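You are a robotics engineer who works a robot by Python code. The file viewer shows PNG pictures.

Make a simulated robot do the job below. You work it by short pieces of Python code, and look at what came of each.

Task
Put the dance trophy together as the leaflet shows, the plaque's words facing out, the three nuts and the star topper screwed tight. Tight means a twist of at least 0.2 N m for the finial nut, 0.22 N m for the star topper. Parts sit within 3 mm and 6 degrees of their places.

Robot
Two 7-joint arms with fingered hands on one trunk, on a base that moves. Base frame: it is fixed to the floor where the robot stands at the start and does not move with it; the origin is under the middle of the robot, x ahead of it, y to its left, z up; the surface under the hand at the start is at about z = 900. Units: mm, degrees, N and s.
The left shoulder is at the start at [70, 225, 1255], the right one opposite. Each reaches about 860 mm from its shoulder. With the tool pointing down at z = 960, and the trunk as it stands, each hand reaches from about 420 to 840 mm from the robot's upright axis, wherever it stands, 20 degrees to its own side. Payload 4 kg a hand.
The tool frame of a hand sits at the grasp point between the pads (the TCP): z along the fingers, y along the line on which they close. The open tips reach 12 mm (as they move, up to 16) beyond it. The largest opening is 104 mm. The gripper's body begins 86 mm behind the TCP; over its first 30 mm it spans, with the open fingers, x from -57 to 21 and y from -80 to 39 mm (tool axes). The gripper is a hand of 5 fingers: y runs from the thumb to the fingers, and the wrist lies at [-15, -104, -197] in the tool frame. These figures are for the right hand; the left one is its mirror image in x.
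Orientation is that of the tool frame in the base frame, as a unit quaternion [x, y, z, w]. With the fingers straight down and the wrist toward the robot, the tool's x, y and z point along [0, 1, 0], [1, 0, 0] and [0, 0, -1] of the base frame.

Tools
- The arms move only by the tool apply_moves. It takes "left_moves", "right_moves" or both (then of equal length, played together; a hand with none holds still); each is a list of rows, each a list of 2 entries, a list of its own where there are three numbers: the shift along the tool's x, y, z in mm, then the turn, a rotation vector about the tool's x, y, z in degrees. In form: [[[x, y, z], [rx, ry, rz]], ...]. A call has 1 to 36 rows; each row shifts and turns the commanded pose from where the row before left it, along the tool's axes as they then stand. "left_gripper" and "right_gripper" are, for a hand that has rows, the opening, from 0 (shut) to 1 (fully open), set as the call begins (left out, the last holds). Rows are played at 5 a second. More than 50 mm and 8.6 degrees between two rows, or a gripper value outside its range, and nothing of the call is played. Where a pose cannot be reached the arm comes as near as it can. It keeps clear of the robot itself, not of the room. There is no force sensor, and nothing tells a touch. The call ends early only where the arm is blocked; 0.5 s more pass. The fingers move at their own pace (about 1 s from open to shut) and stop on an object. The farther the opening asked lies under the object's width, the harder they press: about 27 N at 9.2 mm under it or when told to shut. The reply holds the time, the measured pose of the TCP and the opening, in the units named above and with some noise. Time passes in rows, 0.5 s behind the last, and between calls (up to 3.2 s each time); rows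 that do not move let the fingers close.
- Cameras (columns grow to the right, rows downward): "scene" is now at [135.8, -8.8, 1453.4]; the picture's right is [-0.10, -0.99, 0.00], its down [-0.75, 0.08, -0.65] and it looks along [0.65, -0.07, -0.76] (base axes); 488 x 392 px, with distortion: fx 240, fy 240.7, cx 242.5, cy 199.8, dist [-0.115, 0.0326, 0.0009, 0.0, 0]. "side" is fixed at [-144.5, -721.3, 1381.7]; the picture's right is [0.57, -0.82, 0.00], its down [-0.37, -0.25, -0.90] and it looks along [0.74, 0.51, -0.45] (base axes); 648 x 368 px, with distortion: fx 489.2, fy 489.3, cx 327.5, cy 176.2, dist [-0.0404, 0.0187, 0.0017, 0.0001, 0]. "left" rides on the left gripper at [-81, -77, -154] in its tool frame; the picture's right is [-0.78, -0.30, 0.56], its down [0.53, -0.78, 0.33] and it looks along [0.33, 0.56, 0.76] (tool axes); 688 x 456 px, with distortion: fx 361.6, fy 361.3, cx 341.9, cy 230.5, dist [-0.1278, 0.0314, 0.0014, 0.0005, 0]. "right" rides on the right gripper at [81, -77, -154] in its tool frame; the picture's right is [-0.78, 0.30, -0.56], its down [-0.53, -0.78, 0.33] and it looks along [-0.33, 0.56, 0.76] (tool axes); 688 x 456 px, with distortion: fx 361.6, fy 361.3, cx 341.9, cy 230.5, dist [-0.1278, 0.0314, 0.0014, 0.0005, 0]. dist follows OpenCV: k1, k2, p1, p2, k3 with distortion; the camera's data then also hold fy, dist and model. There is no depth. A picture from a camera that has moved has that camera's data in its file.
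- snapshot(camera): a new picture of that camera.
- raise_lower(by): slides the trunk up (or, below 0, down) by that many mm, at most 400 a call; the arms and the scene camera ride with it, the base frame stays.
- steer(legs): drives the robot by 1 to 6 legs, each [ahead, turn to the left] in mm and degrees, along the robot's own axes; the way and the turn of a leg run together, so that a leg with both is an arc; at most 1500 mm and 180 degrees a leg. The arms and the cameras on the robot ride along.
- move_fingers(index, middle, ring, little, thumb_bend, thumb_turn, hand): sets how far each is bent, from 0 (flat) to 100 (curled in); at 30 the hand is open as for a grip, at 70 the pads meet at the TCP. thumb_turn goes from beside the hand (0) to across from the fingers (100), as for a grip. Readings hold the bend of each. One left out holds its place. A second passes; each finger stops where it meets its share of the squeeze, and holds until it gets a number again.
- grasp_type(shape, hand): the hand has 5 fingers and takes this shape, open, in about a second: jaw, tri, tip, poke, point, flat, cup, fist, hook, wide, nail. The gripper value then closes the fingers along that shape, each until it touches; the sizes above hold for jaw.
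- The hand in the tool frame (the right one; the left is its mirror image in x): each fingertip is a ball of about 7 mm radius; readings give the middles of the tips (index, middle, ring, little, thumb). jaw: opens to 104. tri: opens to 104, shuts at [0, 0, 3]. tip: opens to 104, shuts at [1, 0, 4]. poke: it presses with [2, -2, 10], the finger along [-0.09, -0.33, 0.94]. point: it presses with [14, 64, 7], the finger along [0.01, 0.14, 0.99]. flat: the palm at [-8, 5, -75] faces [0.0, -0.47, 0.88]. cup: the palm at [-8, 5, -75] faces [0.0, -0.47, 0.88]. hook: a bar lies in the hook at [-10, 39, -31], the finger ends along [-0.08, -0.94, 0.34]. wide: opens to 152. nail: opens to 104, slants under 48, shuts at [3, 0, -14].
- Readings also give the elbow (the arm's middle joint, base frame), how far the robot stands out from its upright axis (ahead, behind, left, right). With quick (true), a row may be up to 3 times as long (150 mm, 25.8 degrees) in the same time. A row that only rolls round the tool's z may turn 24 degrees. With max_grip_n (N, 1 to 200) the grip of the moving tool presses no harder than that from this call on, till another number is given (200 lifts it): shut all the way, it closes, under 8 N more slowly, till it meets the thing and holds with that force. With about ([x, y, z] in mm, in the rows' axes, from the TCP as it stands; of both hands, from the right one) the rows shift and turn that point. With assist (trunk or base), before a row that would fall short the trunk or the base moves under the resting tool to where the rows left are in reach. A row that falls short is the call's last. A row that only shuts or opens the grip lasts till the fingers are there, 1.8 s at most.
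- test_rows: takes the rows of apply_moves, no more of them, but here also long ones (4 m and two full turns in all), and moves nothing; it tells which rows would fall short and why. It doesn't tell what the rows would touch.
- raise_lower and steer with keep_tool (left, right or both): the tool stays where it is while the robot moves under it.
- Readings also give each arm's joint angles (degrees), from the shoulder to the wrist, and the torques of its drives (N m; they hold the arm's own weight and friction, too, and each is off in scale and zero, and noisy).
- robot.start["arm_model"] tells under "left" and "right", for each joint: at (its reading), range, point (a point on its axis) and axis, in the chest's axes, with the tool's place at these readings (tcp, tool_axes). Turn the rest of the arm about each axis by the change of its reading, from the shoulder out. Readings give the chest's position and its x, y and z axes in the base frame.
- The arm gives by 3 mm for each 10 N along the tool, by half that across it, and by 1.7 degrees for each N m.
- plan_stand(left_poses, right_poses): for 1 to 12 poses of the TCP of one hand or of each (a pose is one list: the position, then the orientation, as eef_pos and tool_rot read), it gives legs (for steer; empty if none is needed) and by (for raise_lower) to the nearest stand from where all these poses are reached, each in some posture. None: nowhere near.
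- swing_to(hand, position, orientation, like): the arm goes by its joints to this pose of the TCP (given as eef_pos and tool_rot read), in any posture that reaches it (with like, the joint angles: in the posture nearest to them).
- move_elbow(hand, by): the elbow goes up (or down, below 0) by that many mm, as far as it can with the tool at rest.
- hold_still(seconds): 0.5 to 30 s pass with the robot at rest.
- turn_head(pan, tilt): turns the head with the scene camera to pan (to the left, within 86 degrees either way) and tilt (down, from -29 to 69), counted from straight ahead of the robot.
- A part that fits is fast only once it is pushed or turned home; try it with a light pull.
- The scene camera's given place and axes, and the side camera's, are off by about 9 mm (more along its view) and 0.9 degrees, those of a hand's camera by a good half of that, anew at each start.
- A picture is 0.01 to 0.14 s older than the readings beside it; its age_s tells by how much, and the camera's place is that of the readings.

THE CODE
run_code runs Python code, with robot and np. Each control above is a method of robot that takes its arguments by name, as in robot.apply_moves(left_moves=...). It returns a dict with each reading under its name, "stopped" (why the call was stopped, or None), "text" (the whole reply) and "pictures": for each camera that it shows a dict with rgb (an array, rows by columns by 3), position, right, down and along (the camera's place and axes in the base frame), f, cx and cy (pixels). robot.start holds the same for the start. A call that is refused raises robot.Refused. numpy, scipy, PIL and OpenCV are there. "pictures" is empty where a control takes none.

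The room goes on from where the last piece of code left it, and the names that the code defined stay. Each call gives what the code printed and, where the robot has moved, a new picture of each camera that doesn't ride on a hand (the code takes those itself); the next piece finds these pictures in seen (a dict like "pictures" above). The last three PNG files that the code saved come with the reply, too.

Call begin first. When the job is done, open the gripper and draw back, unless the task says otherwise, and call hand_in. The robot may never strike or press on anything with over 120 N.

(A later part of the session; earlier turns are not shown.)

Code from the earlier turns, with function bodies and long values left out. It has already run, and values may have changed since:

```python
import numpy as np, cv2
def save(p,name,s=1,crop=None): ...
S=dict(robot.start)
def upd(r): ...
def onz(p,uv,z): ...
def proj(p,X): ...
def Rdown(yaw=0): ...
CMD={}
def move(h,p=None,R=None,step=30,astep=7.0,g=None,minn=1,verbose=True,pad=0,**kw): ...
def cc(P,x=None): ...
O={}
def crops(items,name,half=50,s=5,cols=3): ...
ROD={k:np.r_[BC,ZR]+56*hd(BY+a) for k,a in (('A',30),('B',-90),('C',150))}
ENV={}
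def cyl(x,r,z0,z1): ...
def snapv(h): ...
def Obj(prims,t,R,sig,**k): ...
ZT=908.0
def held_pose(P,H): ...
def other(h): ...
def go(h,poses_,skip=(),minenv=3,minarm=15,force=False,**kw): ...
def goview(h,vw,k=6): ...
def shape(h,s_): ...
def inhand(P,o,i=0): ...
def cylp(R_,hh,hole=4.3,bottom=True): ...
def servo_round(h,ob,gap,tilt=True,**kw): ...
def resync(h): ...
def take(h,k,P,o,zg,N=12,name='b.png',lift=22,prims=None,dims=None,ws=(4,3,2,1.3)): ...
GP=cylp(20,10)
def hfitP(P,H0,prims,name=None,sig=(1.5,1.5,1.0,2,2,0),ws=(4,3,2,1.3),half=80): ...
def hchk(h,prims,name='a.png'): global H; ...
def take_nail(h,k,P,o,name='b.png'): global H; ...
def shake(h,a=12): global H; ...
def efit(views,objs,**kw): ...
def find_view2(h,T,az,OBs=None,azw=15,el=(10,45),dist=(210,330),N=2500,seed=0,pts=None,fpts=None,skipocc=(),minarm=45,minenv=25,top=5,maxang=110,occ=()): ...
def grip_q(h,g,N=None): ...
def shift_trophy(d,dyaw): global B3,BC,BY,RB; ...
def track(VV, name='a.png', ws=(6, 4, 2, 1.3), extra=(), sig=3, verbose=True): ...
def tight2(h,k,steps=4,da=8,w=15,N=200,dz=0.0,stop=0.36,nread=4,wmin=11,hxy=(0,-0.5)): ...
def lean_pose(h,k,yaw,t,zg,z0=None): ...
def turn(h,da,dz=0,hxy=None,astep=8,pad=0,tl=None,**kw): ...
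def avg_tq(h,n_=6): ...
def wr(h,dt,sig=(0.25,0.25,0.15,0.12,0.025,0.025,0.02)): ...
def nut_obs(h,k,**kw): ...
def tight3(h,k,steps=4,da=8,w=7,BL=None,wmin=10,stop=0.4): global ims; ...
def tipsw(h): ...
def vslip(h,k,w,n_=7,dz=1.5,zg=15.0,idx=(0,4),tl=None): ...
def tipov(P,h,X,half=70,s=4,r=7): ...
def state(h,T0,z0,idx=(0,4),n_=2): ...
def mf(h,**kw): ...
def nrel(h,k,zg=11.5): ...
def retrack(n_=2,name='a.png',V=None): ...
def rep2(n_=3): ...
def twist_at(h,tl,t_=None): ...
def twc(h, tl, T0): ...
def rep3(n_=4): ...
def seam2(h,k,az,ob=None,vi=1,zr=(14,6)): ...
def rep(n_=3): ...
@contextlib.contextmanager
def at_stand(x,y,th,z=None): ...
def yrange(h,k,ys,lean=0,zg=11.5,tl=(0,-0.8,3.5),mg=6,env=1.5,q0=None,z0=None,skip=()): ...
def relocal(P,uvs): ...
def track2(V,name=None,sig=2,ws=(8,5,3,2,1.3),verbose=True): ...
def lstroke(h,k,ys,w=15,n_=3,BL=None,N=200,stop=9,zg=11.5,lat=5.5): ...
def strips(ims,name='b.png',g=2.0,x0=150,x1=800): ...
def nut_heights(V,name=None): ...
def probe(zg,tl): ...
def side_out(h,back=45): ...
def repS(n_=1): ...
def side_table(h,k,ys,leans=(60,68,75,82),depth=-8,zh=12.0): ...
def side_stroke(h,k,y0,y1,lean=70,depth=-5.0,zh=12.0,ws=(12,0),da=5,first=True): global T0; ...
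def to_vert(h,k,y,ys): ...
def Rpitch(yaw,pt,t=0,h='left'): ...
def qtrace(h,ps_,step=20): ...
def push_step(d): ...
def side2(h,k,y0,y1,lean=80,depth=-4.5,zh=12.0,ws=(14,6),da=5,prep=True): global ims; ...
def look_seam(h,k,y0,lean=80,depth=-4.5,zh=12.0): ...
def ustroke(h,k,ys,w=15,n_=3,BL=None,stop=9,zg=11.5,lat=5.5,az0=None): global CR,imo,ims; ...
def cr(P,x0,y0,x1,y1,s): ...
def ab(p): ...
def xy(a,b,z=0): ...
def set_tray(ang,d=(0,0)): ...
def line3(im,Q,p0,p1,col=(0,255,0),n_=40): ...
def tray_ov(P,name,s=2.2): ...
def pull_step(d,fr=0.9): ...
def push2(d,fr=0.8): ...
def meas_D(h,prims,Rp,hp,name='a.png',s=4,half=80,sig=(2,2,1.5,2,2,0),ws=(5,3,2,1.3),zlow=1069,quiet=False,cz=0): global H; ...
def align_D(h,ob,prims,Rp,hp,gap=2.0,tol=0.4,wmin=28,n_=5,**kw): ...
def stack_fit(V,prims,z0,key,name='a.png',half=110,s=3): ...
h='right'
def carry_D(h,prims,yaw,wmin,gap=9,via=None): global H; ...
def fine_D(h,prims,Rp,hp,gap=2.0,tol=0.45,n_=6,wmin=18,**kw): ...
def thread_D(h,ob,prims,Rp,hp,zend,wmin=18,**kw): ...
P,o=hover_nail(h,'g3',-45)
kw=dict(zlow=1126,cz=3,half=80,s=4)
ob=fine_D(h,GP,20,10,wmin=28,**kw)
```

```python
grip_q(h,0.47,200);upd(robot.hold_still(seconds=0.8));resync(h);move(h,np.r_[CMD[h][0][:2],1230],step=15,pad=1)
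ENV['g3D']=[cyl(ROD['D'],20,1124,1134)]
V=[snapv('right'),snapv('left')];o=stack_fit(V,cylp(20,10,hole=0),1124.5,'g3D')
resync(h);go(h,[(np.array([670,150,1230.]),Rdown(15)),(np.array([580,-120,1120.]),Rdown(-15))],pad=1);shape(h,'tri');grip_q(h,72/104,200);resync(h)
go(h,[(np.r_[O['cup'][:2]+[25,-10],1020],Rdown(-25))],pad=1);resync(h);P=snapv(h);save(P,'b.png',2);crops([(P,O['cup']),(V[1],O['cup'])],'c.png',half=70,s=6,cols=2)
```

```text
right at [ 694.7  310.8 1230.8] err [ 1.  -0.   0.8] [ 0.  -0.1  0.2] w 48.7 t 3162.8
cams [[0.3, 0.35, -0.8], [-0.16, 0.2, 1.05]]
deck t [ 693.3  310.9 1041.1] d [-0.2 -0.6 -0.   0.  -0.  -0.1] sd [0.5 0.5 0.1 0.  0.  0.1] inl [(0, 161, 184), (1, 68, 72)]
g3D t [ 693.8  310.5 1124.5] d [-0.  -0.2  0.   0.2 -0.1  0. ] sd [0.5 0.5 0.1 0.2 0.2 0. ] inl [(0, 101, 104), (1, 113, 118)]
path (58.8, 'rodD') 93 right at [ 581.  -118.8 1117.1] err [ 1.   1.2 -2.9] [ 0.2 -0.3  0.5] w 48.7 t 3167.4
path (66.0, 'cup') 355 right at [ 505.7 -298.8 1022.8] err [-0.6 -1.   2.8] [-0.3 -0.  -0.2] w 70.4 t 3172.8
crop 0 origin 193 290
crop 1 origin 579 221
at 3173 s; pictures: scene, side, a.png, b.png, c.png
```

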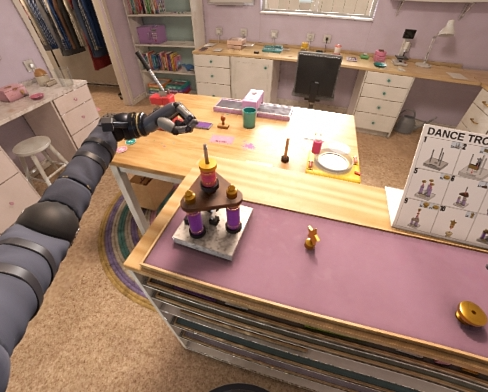

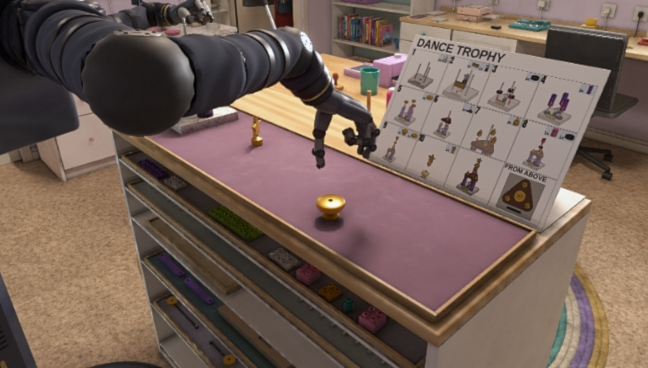

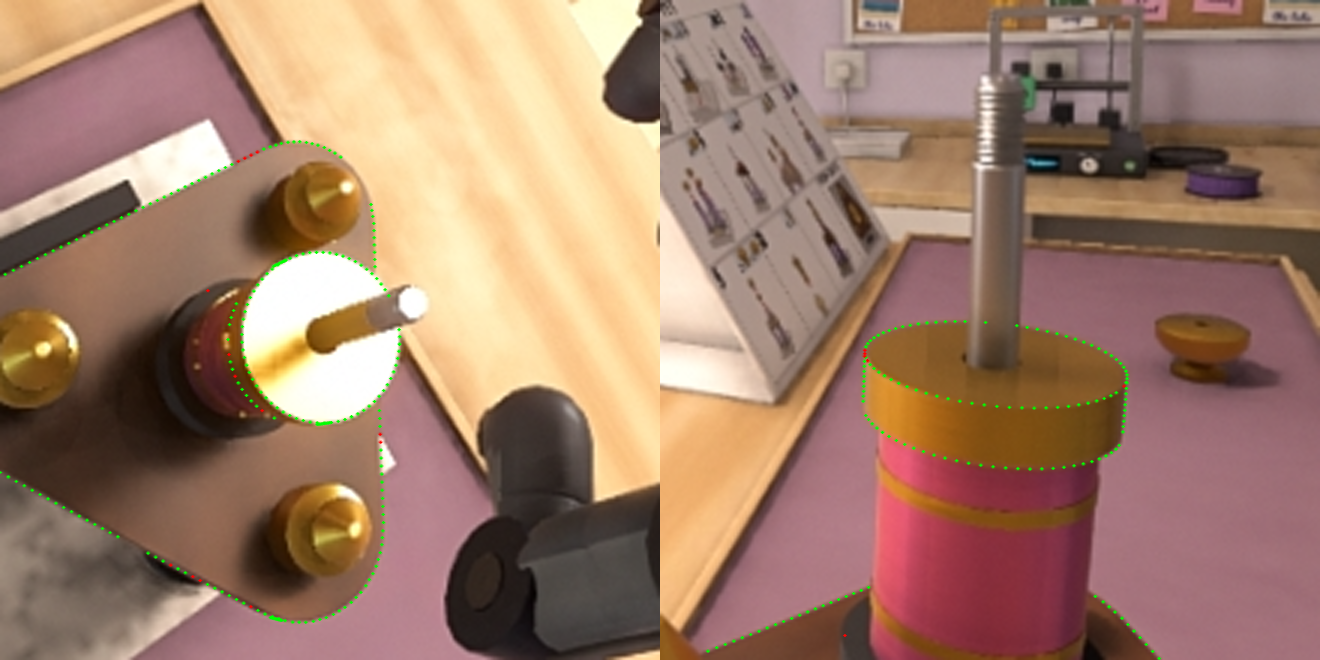

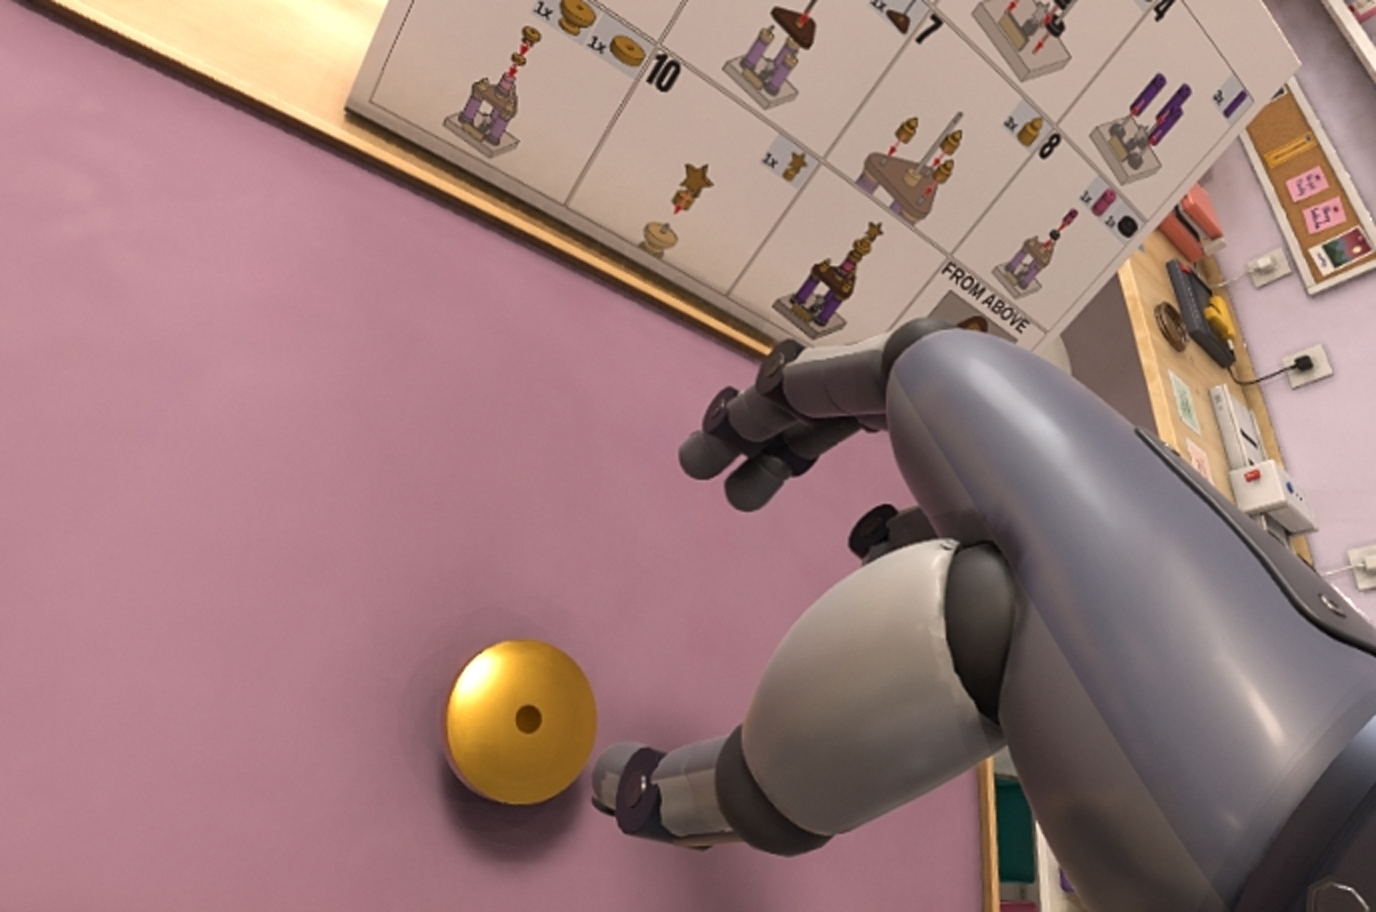

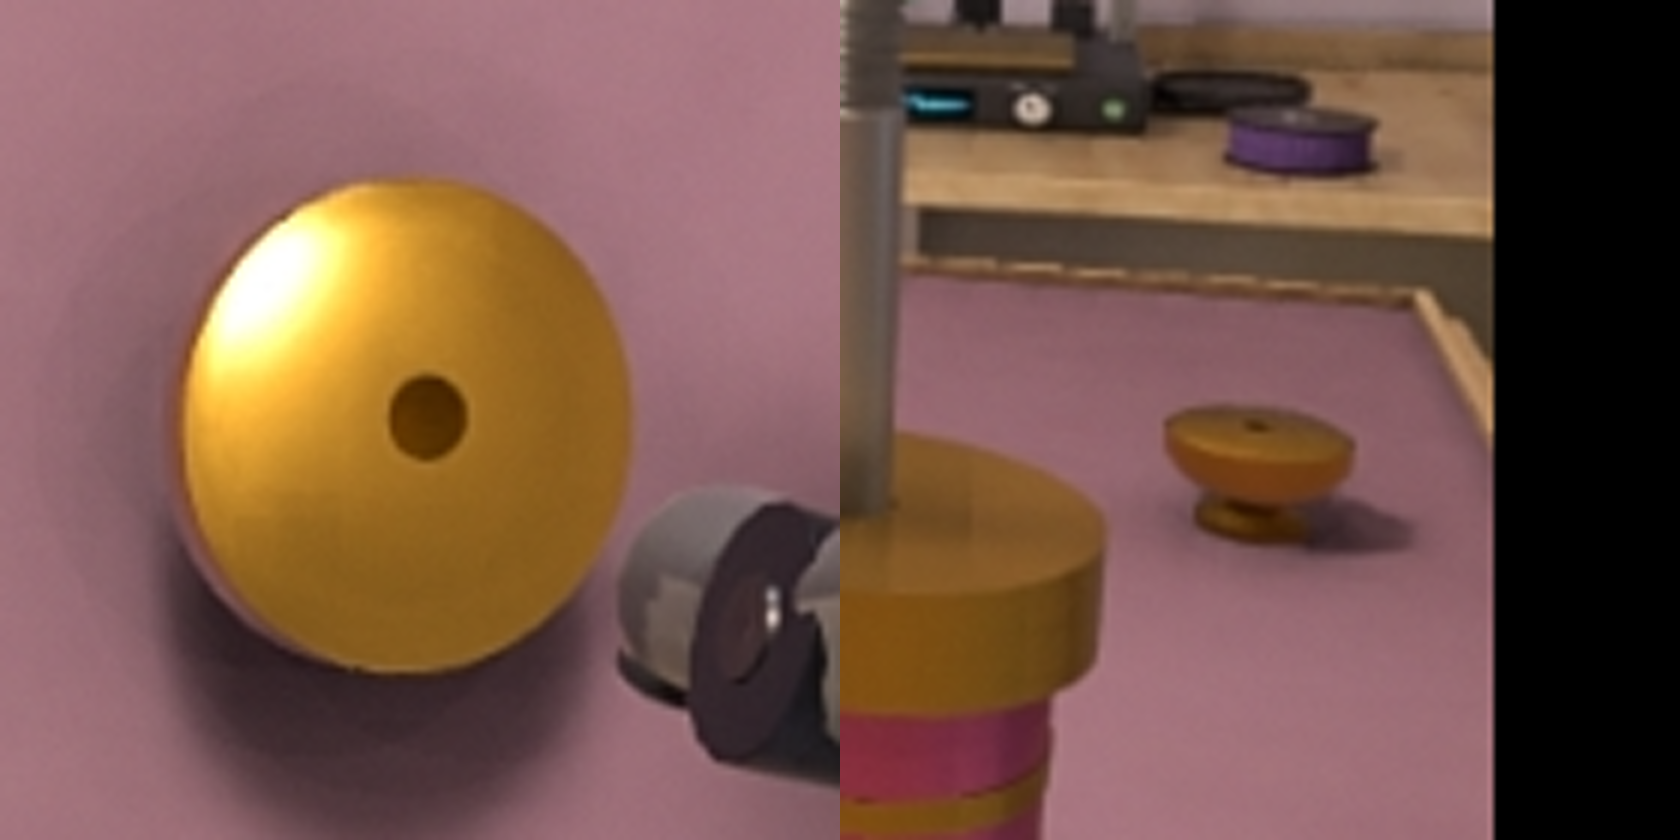

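```python
Ptop=P;Q=cc(P);c_=onz(Q,(528/2,718/2),942.6);print(c_,O['cup']);O['cup']=c_;ENV['cup']=[cyl(c_,27,908,943)]
vw=find_view2('right',c_-[0,0,15],-90,azw=180,el=(5,18),dist=(150,210),N=5000,skipocc=('cup','mat'),minenv=22,maxang=75)
for v in vw[:5]: print(qtrace('right',[(v[1],v[2])])[:,5].max())
```

```text
[ 481.7 -288.5  942.6] [ 481.3 -287.8  942.6]
[ 504.6 -380.6  985.3] {'D': 167, 'az': -170, 'el': 18, 'env': 42, 'arm': 350, 'mg': 13, 'occ': 0.0, 'ang': 74}
[ 454.7 -352.2  962.1] {'D': 181, 'az': -206, 'el': 16, 'env': 29, 'arm': 349, 'mg': 10, 'occ': 0.0, 'ang': 58}
[ 479.2 -330.   980.9] {'D': 162, 'az': -229, 'el': 14, 'env': 33, 'arm': 355, 'mg': 9, 'occ': 0.0, 'ang': 62}
[ 522.7 -308.4  996.9] {'D': 154, 'az': -239, 'el': 15, 'env': 29, 'arm': 356, 'mg': 9, 'occ': 0.0, 'ang': 69}
[ 446.3 -348.5 1011.2] {'D': 208, 'az': -192, 'el': 17, 'env': 68, 'arm': 349, 'mg': 10, 'occ': 0.0, 'ang': 73}
29.708332001906076
-24.797587142436477
-56.79273928251836
-57.51629683326088
-3.8832697419749462
at 3173 s; pictures: none, as the robot has not moved
```

```python
back=CMD['right']
goview('right',vw[2:4]);resync('right');P=snapv('right');Pside=P
def planev(P,c_,W=70,z0=-5,z1=45,s=14):
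    Q=cc(P);d=Q['position']-c_;u=np.array([-d[1],d[0],0]);u/=np.linalg.norm(u)
    xs=np.arange(-W/2,W/2,1/s);zs=np.arange(z1,z0,-1/s);X,Z=np.meshgrid(xs,zs);q=proj(Q,c_+X.ravel()[:,None]*u+Z.ravel()[:,None]*[0,0,1]).astype(np.float32)
    im=cv2.remap(P['rgb'],q[:,0].reshape(X.shape),q[:,1].reshape(X.shape),cv2.INTER_CUBIC)
    for x in range(int(-W/2)//5*5,int(W/2)+1,5):
        for z in range(z0//5*5,z1+1,5): cv2.circle(im,(int((x+W/2)*s),int((z1-z)*s)),3 if (x==0 or z==0) else 1,(0,255,0),-1)
    return im
save(planev(P,np.r_[O['cup'][:2],ZT]),'a.png');save(P,'b.png',1.5)
```

```text
{'D': 162, 'az': -229, 'el': 14, 'env': 33, 'arm': 355, 'mg': 9, 'occ': 0.0, 'ang': 62}
path (28.8, 'cup') 354 right at [ 479.5 -329.5  981.1] err [0.3 0.5 0.2] [ 0.3 -0.   0.2] w 70.4 t 3175.2
at 3175 s; pictures: scene, side, a.png, b.png
```

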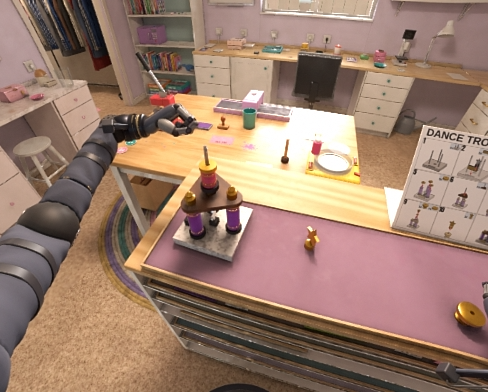

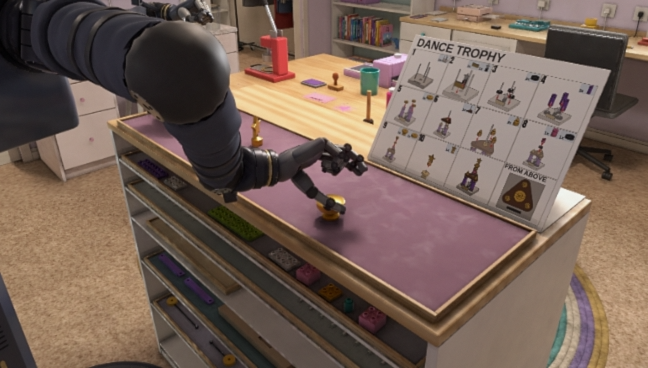

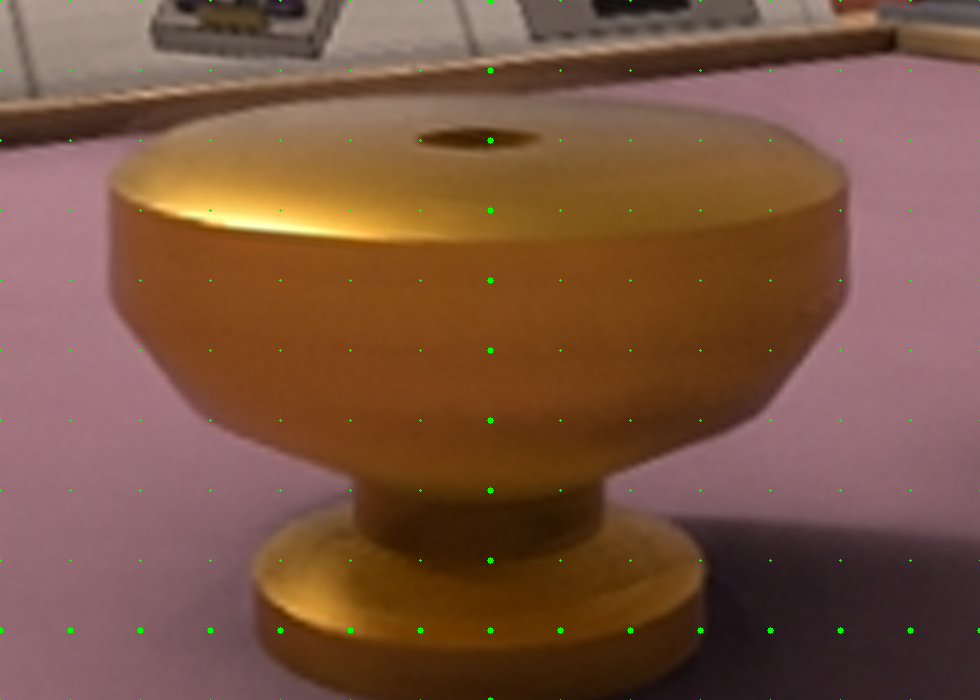

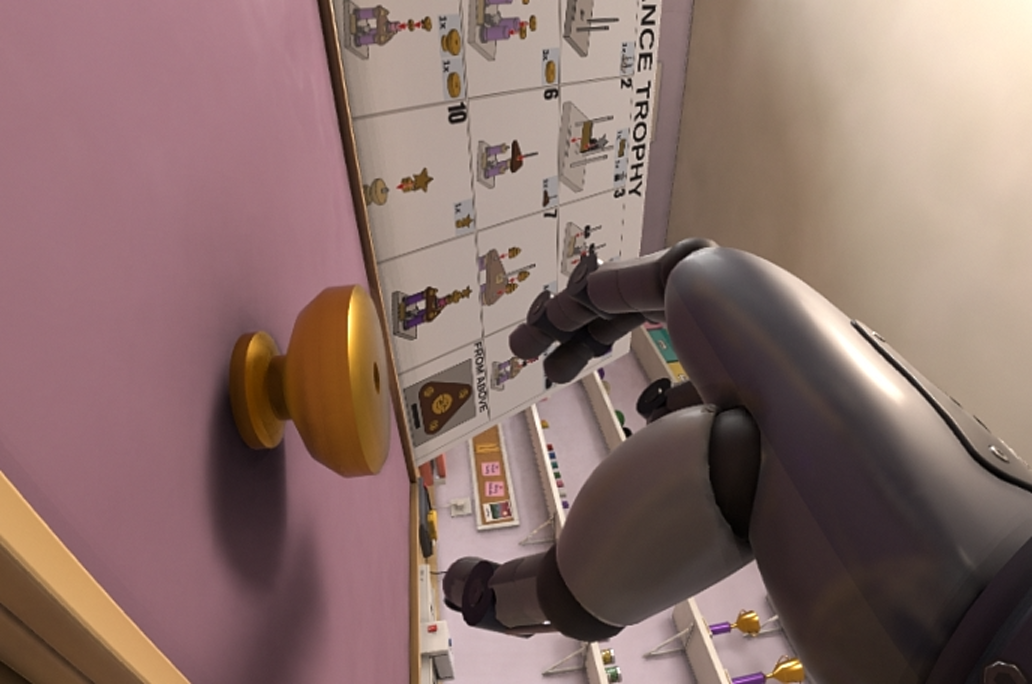

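```python
CUPT=[('circ',(0,0,32),26,'top'),('sil',(0,0),26,25,32),('circ',(0,0,25),26,'bottom'),('circ',(0,0,35),4.5,'hole')]
CUPP=CUPT+[('sil',(0,0),16,0,4),('circ',(0,0,0),16,'bottom'),('sil',(0,0),9,8,11)]
t=np.r_[O['cup'][:2],ZT]
o=efit([Ptop,Pside],[Obj(CUPP,t,np.eye(3),[2,2,0.5,0,0,0],self=['cup'],name='cup',step=1,occ=[cyl(t,25,t[2]+23,t[2]+31.5)])],ws=(4,3,2,1.3),name='b.png',s=4,crop=(t+[0,0,20],85))[0]
O['cup']=o['t']+[0,0,35]
go(h,[back],pad=1);resync(h);R=Rdown(-20);go(h,[(O['cup']+[0,0,28],R)],pad=1);resync(h)
P=snapv(h);o=efit([P],[Obj(CUPT,np.r_[O['cup'][:2],ZT],np.eye(3),[2,2,0.3,0,0,0],self=['cup'],name='cup')],ws=(5,3,2,1.3),name='a.png',s=3,crop=(O['cup'],110))[0]
print(S['right_fingertips'],S['right_joint angles'])
```

```text
cams [[0.28, 0.24, 0.33], [-0.29, -0.26, -0.72]]
cup t [ 481.9 -288.2  908.4] d [ 0.2  0.3  0.4 -0.   0.  -0. ] sd [0.4 0.4 0.3 0.  0.  0. ] inl [(0, 123, 126), (1, 106, 118)]
path (29.2, 'cup') 354 right at [ 505.5 -298.5 1021.4] err [-0.2 -0.6 -0.9] [-0.1  0.2 -0.2] w 70.4 t 3177.7
path (22.2, 'cup') 354 right at [ 481.2 -288.3  970.1] err [-0.7 -0.1 -1.3] [ 0.1 -0.1  0.3] w 70.4 t 3178.5
cams [[-0.0, -0.06, -0.38]]
cup t [ 481.9 -287.3  908.1] d [ 0.1  0.9  0.1 -0.   0.   0. ] sd [0.5 0.5 0.3 0.  0.  0. ] inl [(0, 110, 120)]
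[[9.2, 42.5, 4.5], [-9.0, 42.7, 3.5], [-24.7, -6.9, -54.6], [-36.6, -7.8, -62.4], [0.0, -44.4, 2.3]] [73.9, 114.5, -98.1, 130.4, 47.2, -42.2, 57.0]
at 3179 s; pictures: scene, side, b.png, a.png
```

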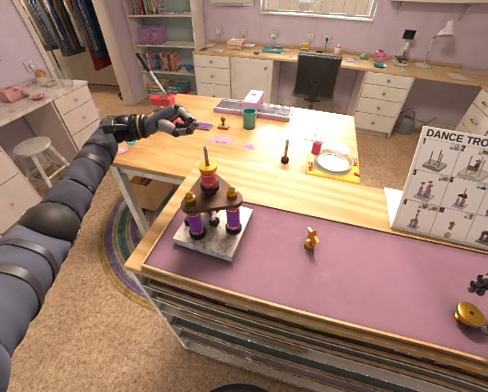

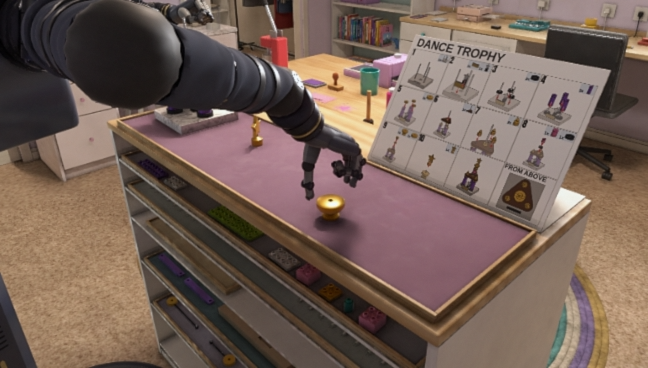

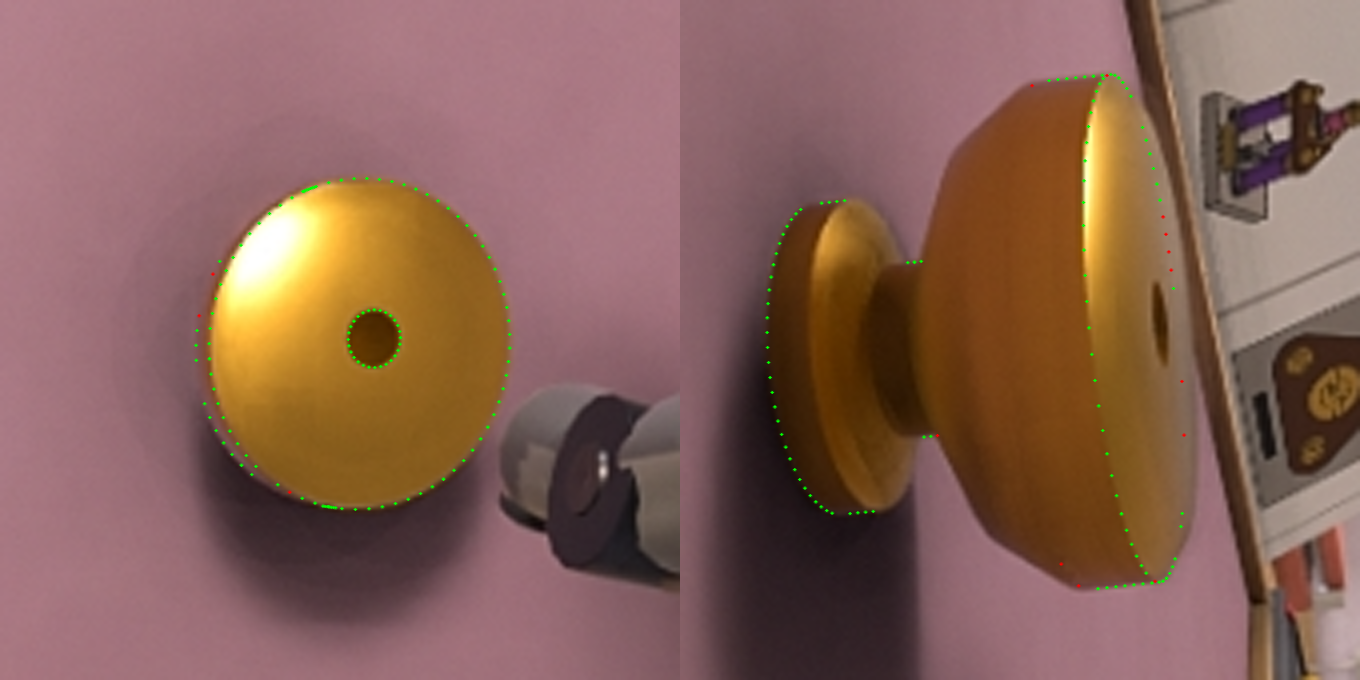

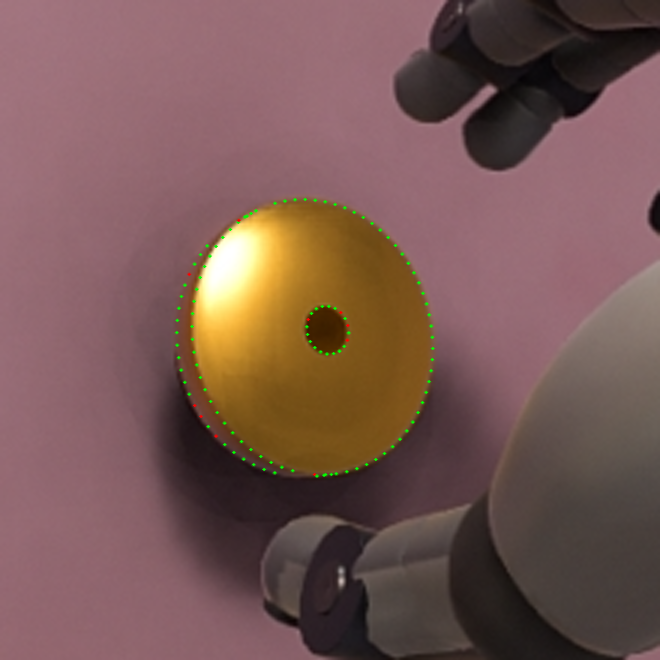

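```python
H=take(h,'cup',P,o,25.0,N=10,lift=14,prims=CUPT,dims=(26,35))
for i in range(2):
    upd(robot.apply_moves(right_moves=[[[12,0,0],[0,0,0]],[[-12,0,0],[0,0,0]],[[0,0,-12],[0,0,0]],[[0,0,12],[0,0,0]]]*2));H=hchk(h,CUPT,'c.png')
print(S['right_fingertips'])
```

```text
shift [  0.4   0.1 -33.3]
right at [ 481.8 -287.4  936.9] err [ 0.1 -0.2 -0.4] [-0.   0.1 -0. ] w 70.4 t 3179.7
right w 45.1 [9.4, 27.8, 4.0] [-9.0, 29.3, 3.5] [-0.2, -31.2, 3.0] None
  settled w 43.8 [9.4, 27.8, 4.0] [-8.6, 28.1, 3.6] [-0.2, -31.2, 3.0]
right at [ 481.4 -287.9  950.9] err [-0.3 -0.7 -0.4] [-0.   0.1 -0. ] w 42.9 t 3183.0
cams [[0.05, 0.09, 0.26]]
cup t [ 480.7 -288.7  922. ] d [-0.8 -1.5 -0.5 -1.4 -0.7 -0. ] sd [0.6 0.7 0.5 0.4 0.5 0. ] inl [(0, 75, 87)]
H [-1.8 -0.8 29.6] axis [ 0. -0. -1.]
t 3184.9 H [-2.4  0.1 30.7] tilt [ 1.7 -1.7] bottom z 11.96
   w 42.9
t 3186.9 H [-2.3  0.2 31.4] tilt [ 1.5 -1.8] bottom z 12.22
   w 42.7
[[9.4, 27.8, 4.0], [-8.9, 27.8, 4.4], [-25.4, -3.9, -65.1], [-36.9, -6.2, -69.9], [-0.6, -31.4, 3.1]]
at 3187 s; pictures: scene, side, b.png, c.png
```

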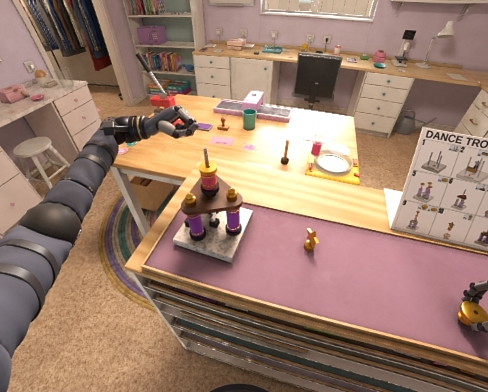

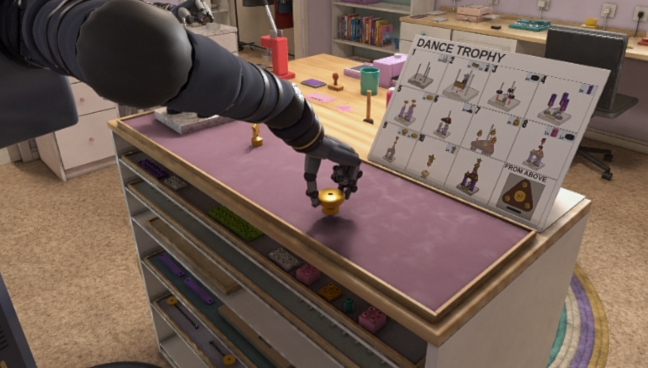

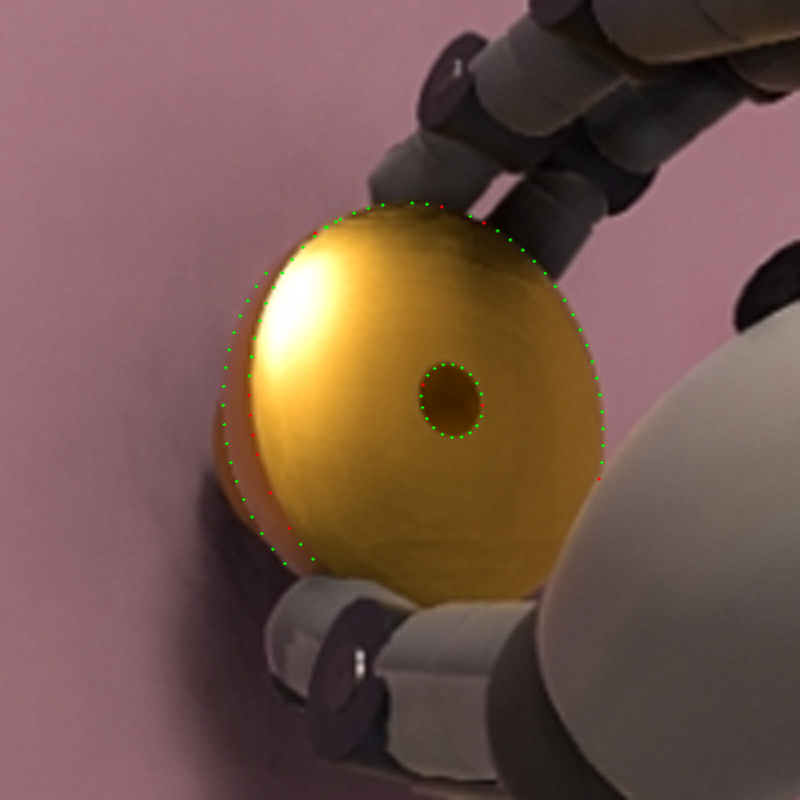

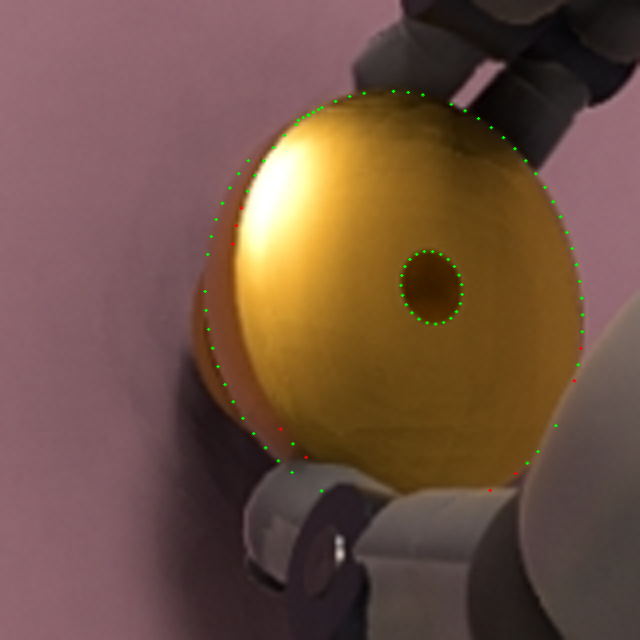

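```python
def blob(P):
    im=P['rgb'].astype(float);t,R=held_pose(P,H);u,v=proj(cc(P),t+R[:,2]*35)[0];u,v=int(u),int(v);g=im[v-12:v+13,u-12:u+13].sum(2);w=np.clip(np.median(g)*0.7-g,0,None);yy,xx=np.mgrid[v-12:v+13,u-12:u+13]
    return round(float((w*xx).sum()/w.sum()),2),round(float((w*yy).sum()/w.sum()),2)
for i in range(4):
    P=snapv(h);print(P['t'],blob(P),S['right_gripper_width'])
    upd(robot.apply_moves(right_moves=[[[12,0,0],[0,0,0]],[[-12,0,0],[0,0,0]],[[0,0,-12],[0,0,0]],[[0,0,12],[0,0,0]]]*2))
H=hchk(h,CUPT,'c.png');print(blob(snapv(h)))
```

```text
3186.9 (349.31, 301.97) 42.7
3189.0 (350.09, 301.87) 42.8
3191.0 (350.07, 301.79) 42.8
3192.9 (350.11, 301.85) 42.8
t 3195.0 H [-2.7  0.5 31.7] tilt [ 1.3 -1.3] bottom z 11.63
   w 42.8
(350.13, 301.74)
at 3195 s; pictures: scene, side, c.png
```

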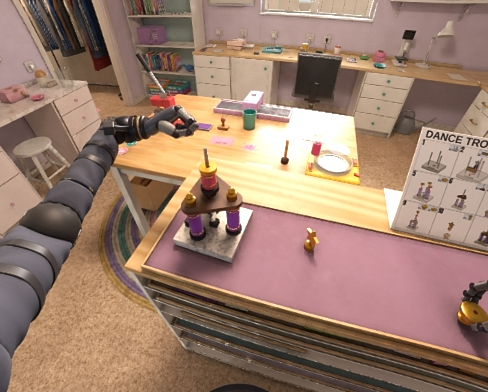

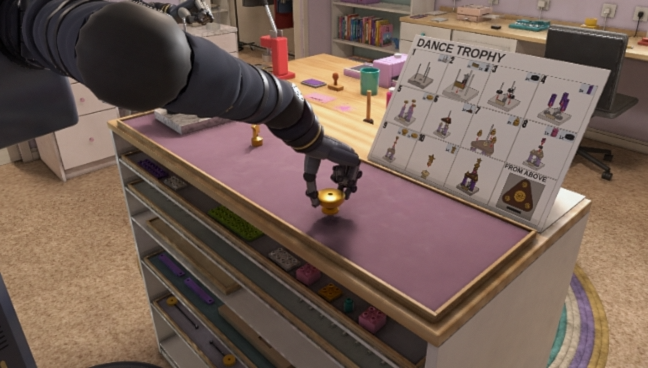

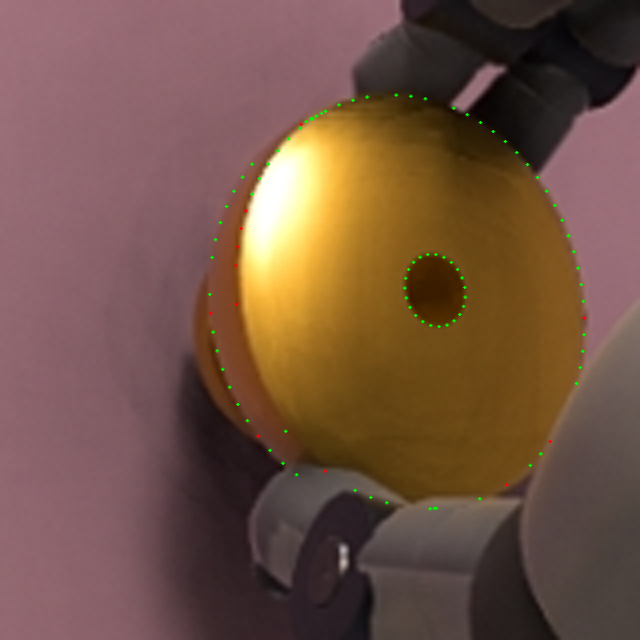

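```python
H=(np.array([-1.6,-0.8,29.5]),H[1])
_hf=hfitP
def hfitP(P,H0,prims,name=None,sig=(1.5,1.5,0.3,2,2,0),**k): return _hf(P,H0,prims,name,sig=sig,**k)
carry_D(h,CUPT,20,36,gap=11)
def meas_D(h,prims,Rp,hp,name='a.png',s=4,half=80,sig=(2,2,1.5,2,2,0),ws=(5,3,2,1.3),zlow=1069,quiet=False,cz=0,occf=None,pocc=None,extra=()):
    global H
    P=snapv(h);V=[P,snapv(other(h))];tip=ROD['D'];t,R=held_pose(P,H)
    occ=[cyl(t,Rp+0.3,t[2],t[2]+hp)] if occf is None else occf(t);zt=t[2]-0.5-tip[2];rp=[]
    if zlow-tip[2]<min(zt,-15)-2: rp=[('sil',(0,0),4,zlow-tip[2],min(zt,-15))]
    if zt>-10: rp.append(('sil',(0,0),3.9,max(-13,zlow-tip[2]),min(zt,-2.7)))
    if zt>0.5: rp.append(('circ',(0,0,0),3.1,'top'))
    objs=[Obj(rp,tip,np.eye(3),[1.5,1.5,0.3,0.2,0.2,0],name='rod',step=0.7,occ=occ,self=['rodD']),Obj(prims,t,R,sig,name='part',step=0.9,self=['rodD'],occ=[] if pocc is None else pocc(t))]
    o=efit(V,objs+[dict(e,occ=occ) for e in extra],ws=ws,name=name,s=s,crop=(t+[0,0,cz],half),camsig=(0.8,0.05),verbose=False)
    ob=o[1];rod=o[0]['t'];ob['off']=ob['t']-rod;ob['rod']=rod;ob['views']=V;ob['ro']=o[0];ob['ex']=o[2:]
    if not quiet: print('off',np.round(ob['off'],2).tolist(),'sd',ob['sd'][:3],'tilt',np.degrees(ob['R'][:2,2]),'rod shift',(rod-tip),'cams',np.round(ob['cams'],1).tolist(),'w',S[h+'_gripper_width'],[e['d'][:3] for e in o[2:]])
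    H=inhand(P,ob);return ob
kw=dict(zlow=1136,cz=10,half=85,s=4,occf=lambda t:[cyl(t,16.3,t[2],t[2]+6),cyl(t,26.3,t[2]+18,t[2]+33)],pocc=lambda t:[cyl(t,25,t[2]+23,t[2]+31.5)],sig=(2,2,2,2,2,0),extra=[Obj(cylp(20,10,hole=0),np.r_[ROD['D'][:2],1124.5],np.eye(3),[1.2,1.2,1,0.1,0.1,0],self=['g3D','rodD'],name='g3D',step=1.5)])
ob=meas_D(h,CUPP,26,35,**kw)
```

```text
path (53.4, 'mat') 354 right at [ 481.6 -288.9 1060.4] err [-0.1 -1.7  0.9] [-0.   0.1 -0. ] w 43.0 t 3196.9
t 3196.9 H [-2.4 -0.9 29.7] tilt [ 2.  -0.8] bottom z 122.7
path (131.6, 'top') 266 right at [ 659.8   79.2 1139.4] err [-0.2 -0.8 -0.3] [ 0.4  0.3 -0.3] w 43.1 t 3201.0
t 3201.0 H [-1.7 -1.1 30.1] tilt [ 1.2 -0.1] bottom z 201.48
path (44.1, 'rodD') 85 right at [ 697.6  310.5 1234.6] err [ 3.1 -1.7  0.2] [ 0.1  0.2 -0.4] w 42.7 t 3205.3
path (36.4, 'rodD') 78 right at [ 693.7  312.1 1220.3] err [-0.8 -0.1 -2.1] [ 0.1 -0.2  0. ] w 42.7 t 3206.2
off [-0.88, -0.31, 10.1] sd [0.5 0.5 0.3] tilt [ 0.3 -0.6] rod shift [ 0.1 -0.   0.1] cams [[-0.3, -1.0, -0.3], [0.4, 1.5, 0.4]] w 42.7 [array([-0. , -0.7, -1.4])]
at 3206 s; pictures: scene, side, a.png
```

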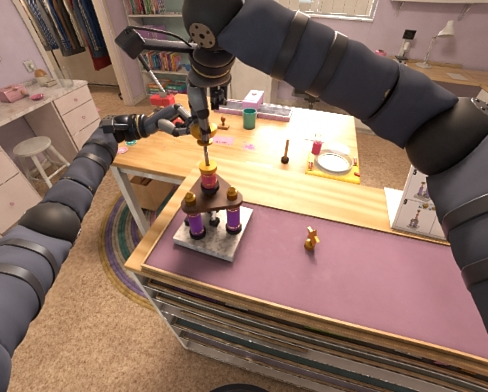

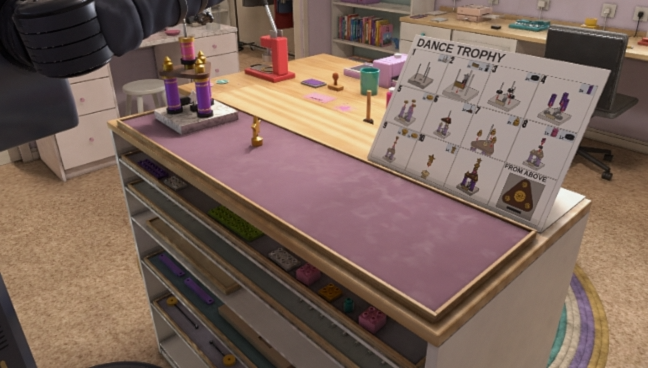

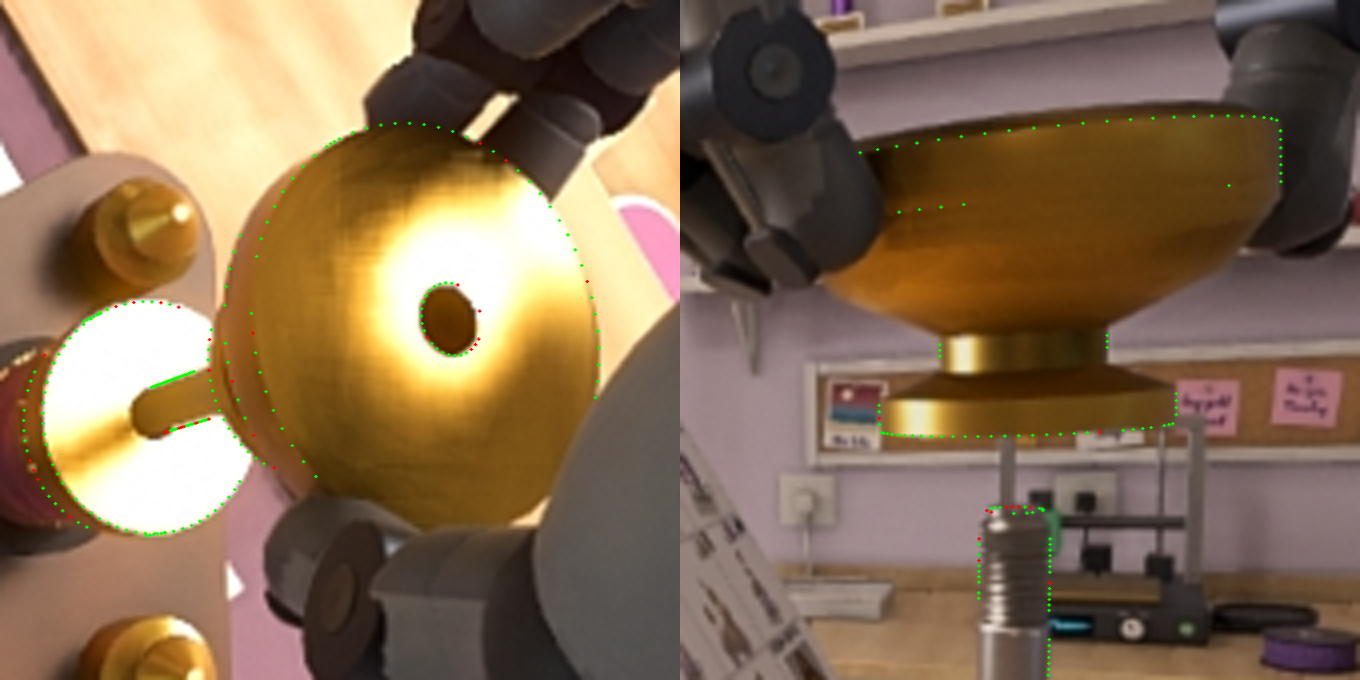

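```python
servo_round(h,ob,2.2,tilt=True,verbose=False)
ob=fine_D(h,CUPP,26,35,wmin=36,**kw);ok=thread_D(h,ob,CUPP,26,35,1135.5,wmin=36,**kw)
```

```text
off [0.18, 2.44, 1.83] sd [0.5 0.5 0.3] tilt [-1.  -3.5] rod shift [-0.2 -0.5  0.1] cams [[-0.1, -0.6, -0.1], [0.1, 1.0, 0.3]] w 42.7 [array([-0.2, -1.2, -1.5])]
off [-0.34, 0.09, 2.81] sd [0.5 0.5 0.5] tilt [ 0.3 -1.2] rod shift [ 0.3 -0.1  0. ] cams [[-0.4, -0.8, 0.3], [0.5, 1.5, 0.4]] w 43.4 [array([ 0.2, -0.8, -1.4])]
right at [ 694.6  311.  1203.9] err [-0.5 -0.7 -0.8] [0.2 0.2 0.1] w 37.8 t 3209.3
F [-0.  -1.3 -1.2]
off [-0.25, 0.33, -7.7] sd [0.5 0.5 0.5] tilt [ 1.2 -3.1] rod shift [-0.2 -1.2  0. ] cams [[-0.2, 0.4, 0.1], [0.3, 0.4, 0.6]] w 37.8 [array([-0.1, -1.4, -1. ])]
F [ 0.7 -0.2 -0.2] err [-1.6 -0.9 -2.7]
F [ 0.3 -0.8 -0.6] err [-0.2 -1.  -3.1]
F [ 0.4 -0.6  0.2] err [-1.6  0.4 -1.3]
F [ 0.3 -0.3 -0.1] err [-1.2 -0.3 -1.2]
True [ 693.9  311.4 1165.5]
at 3213 s; pictures: scene, side, a.png, b.png, c.png
```

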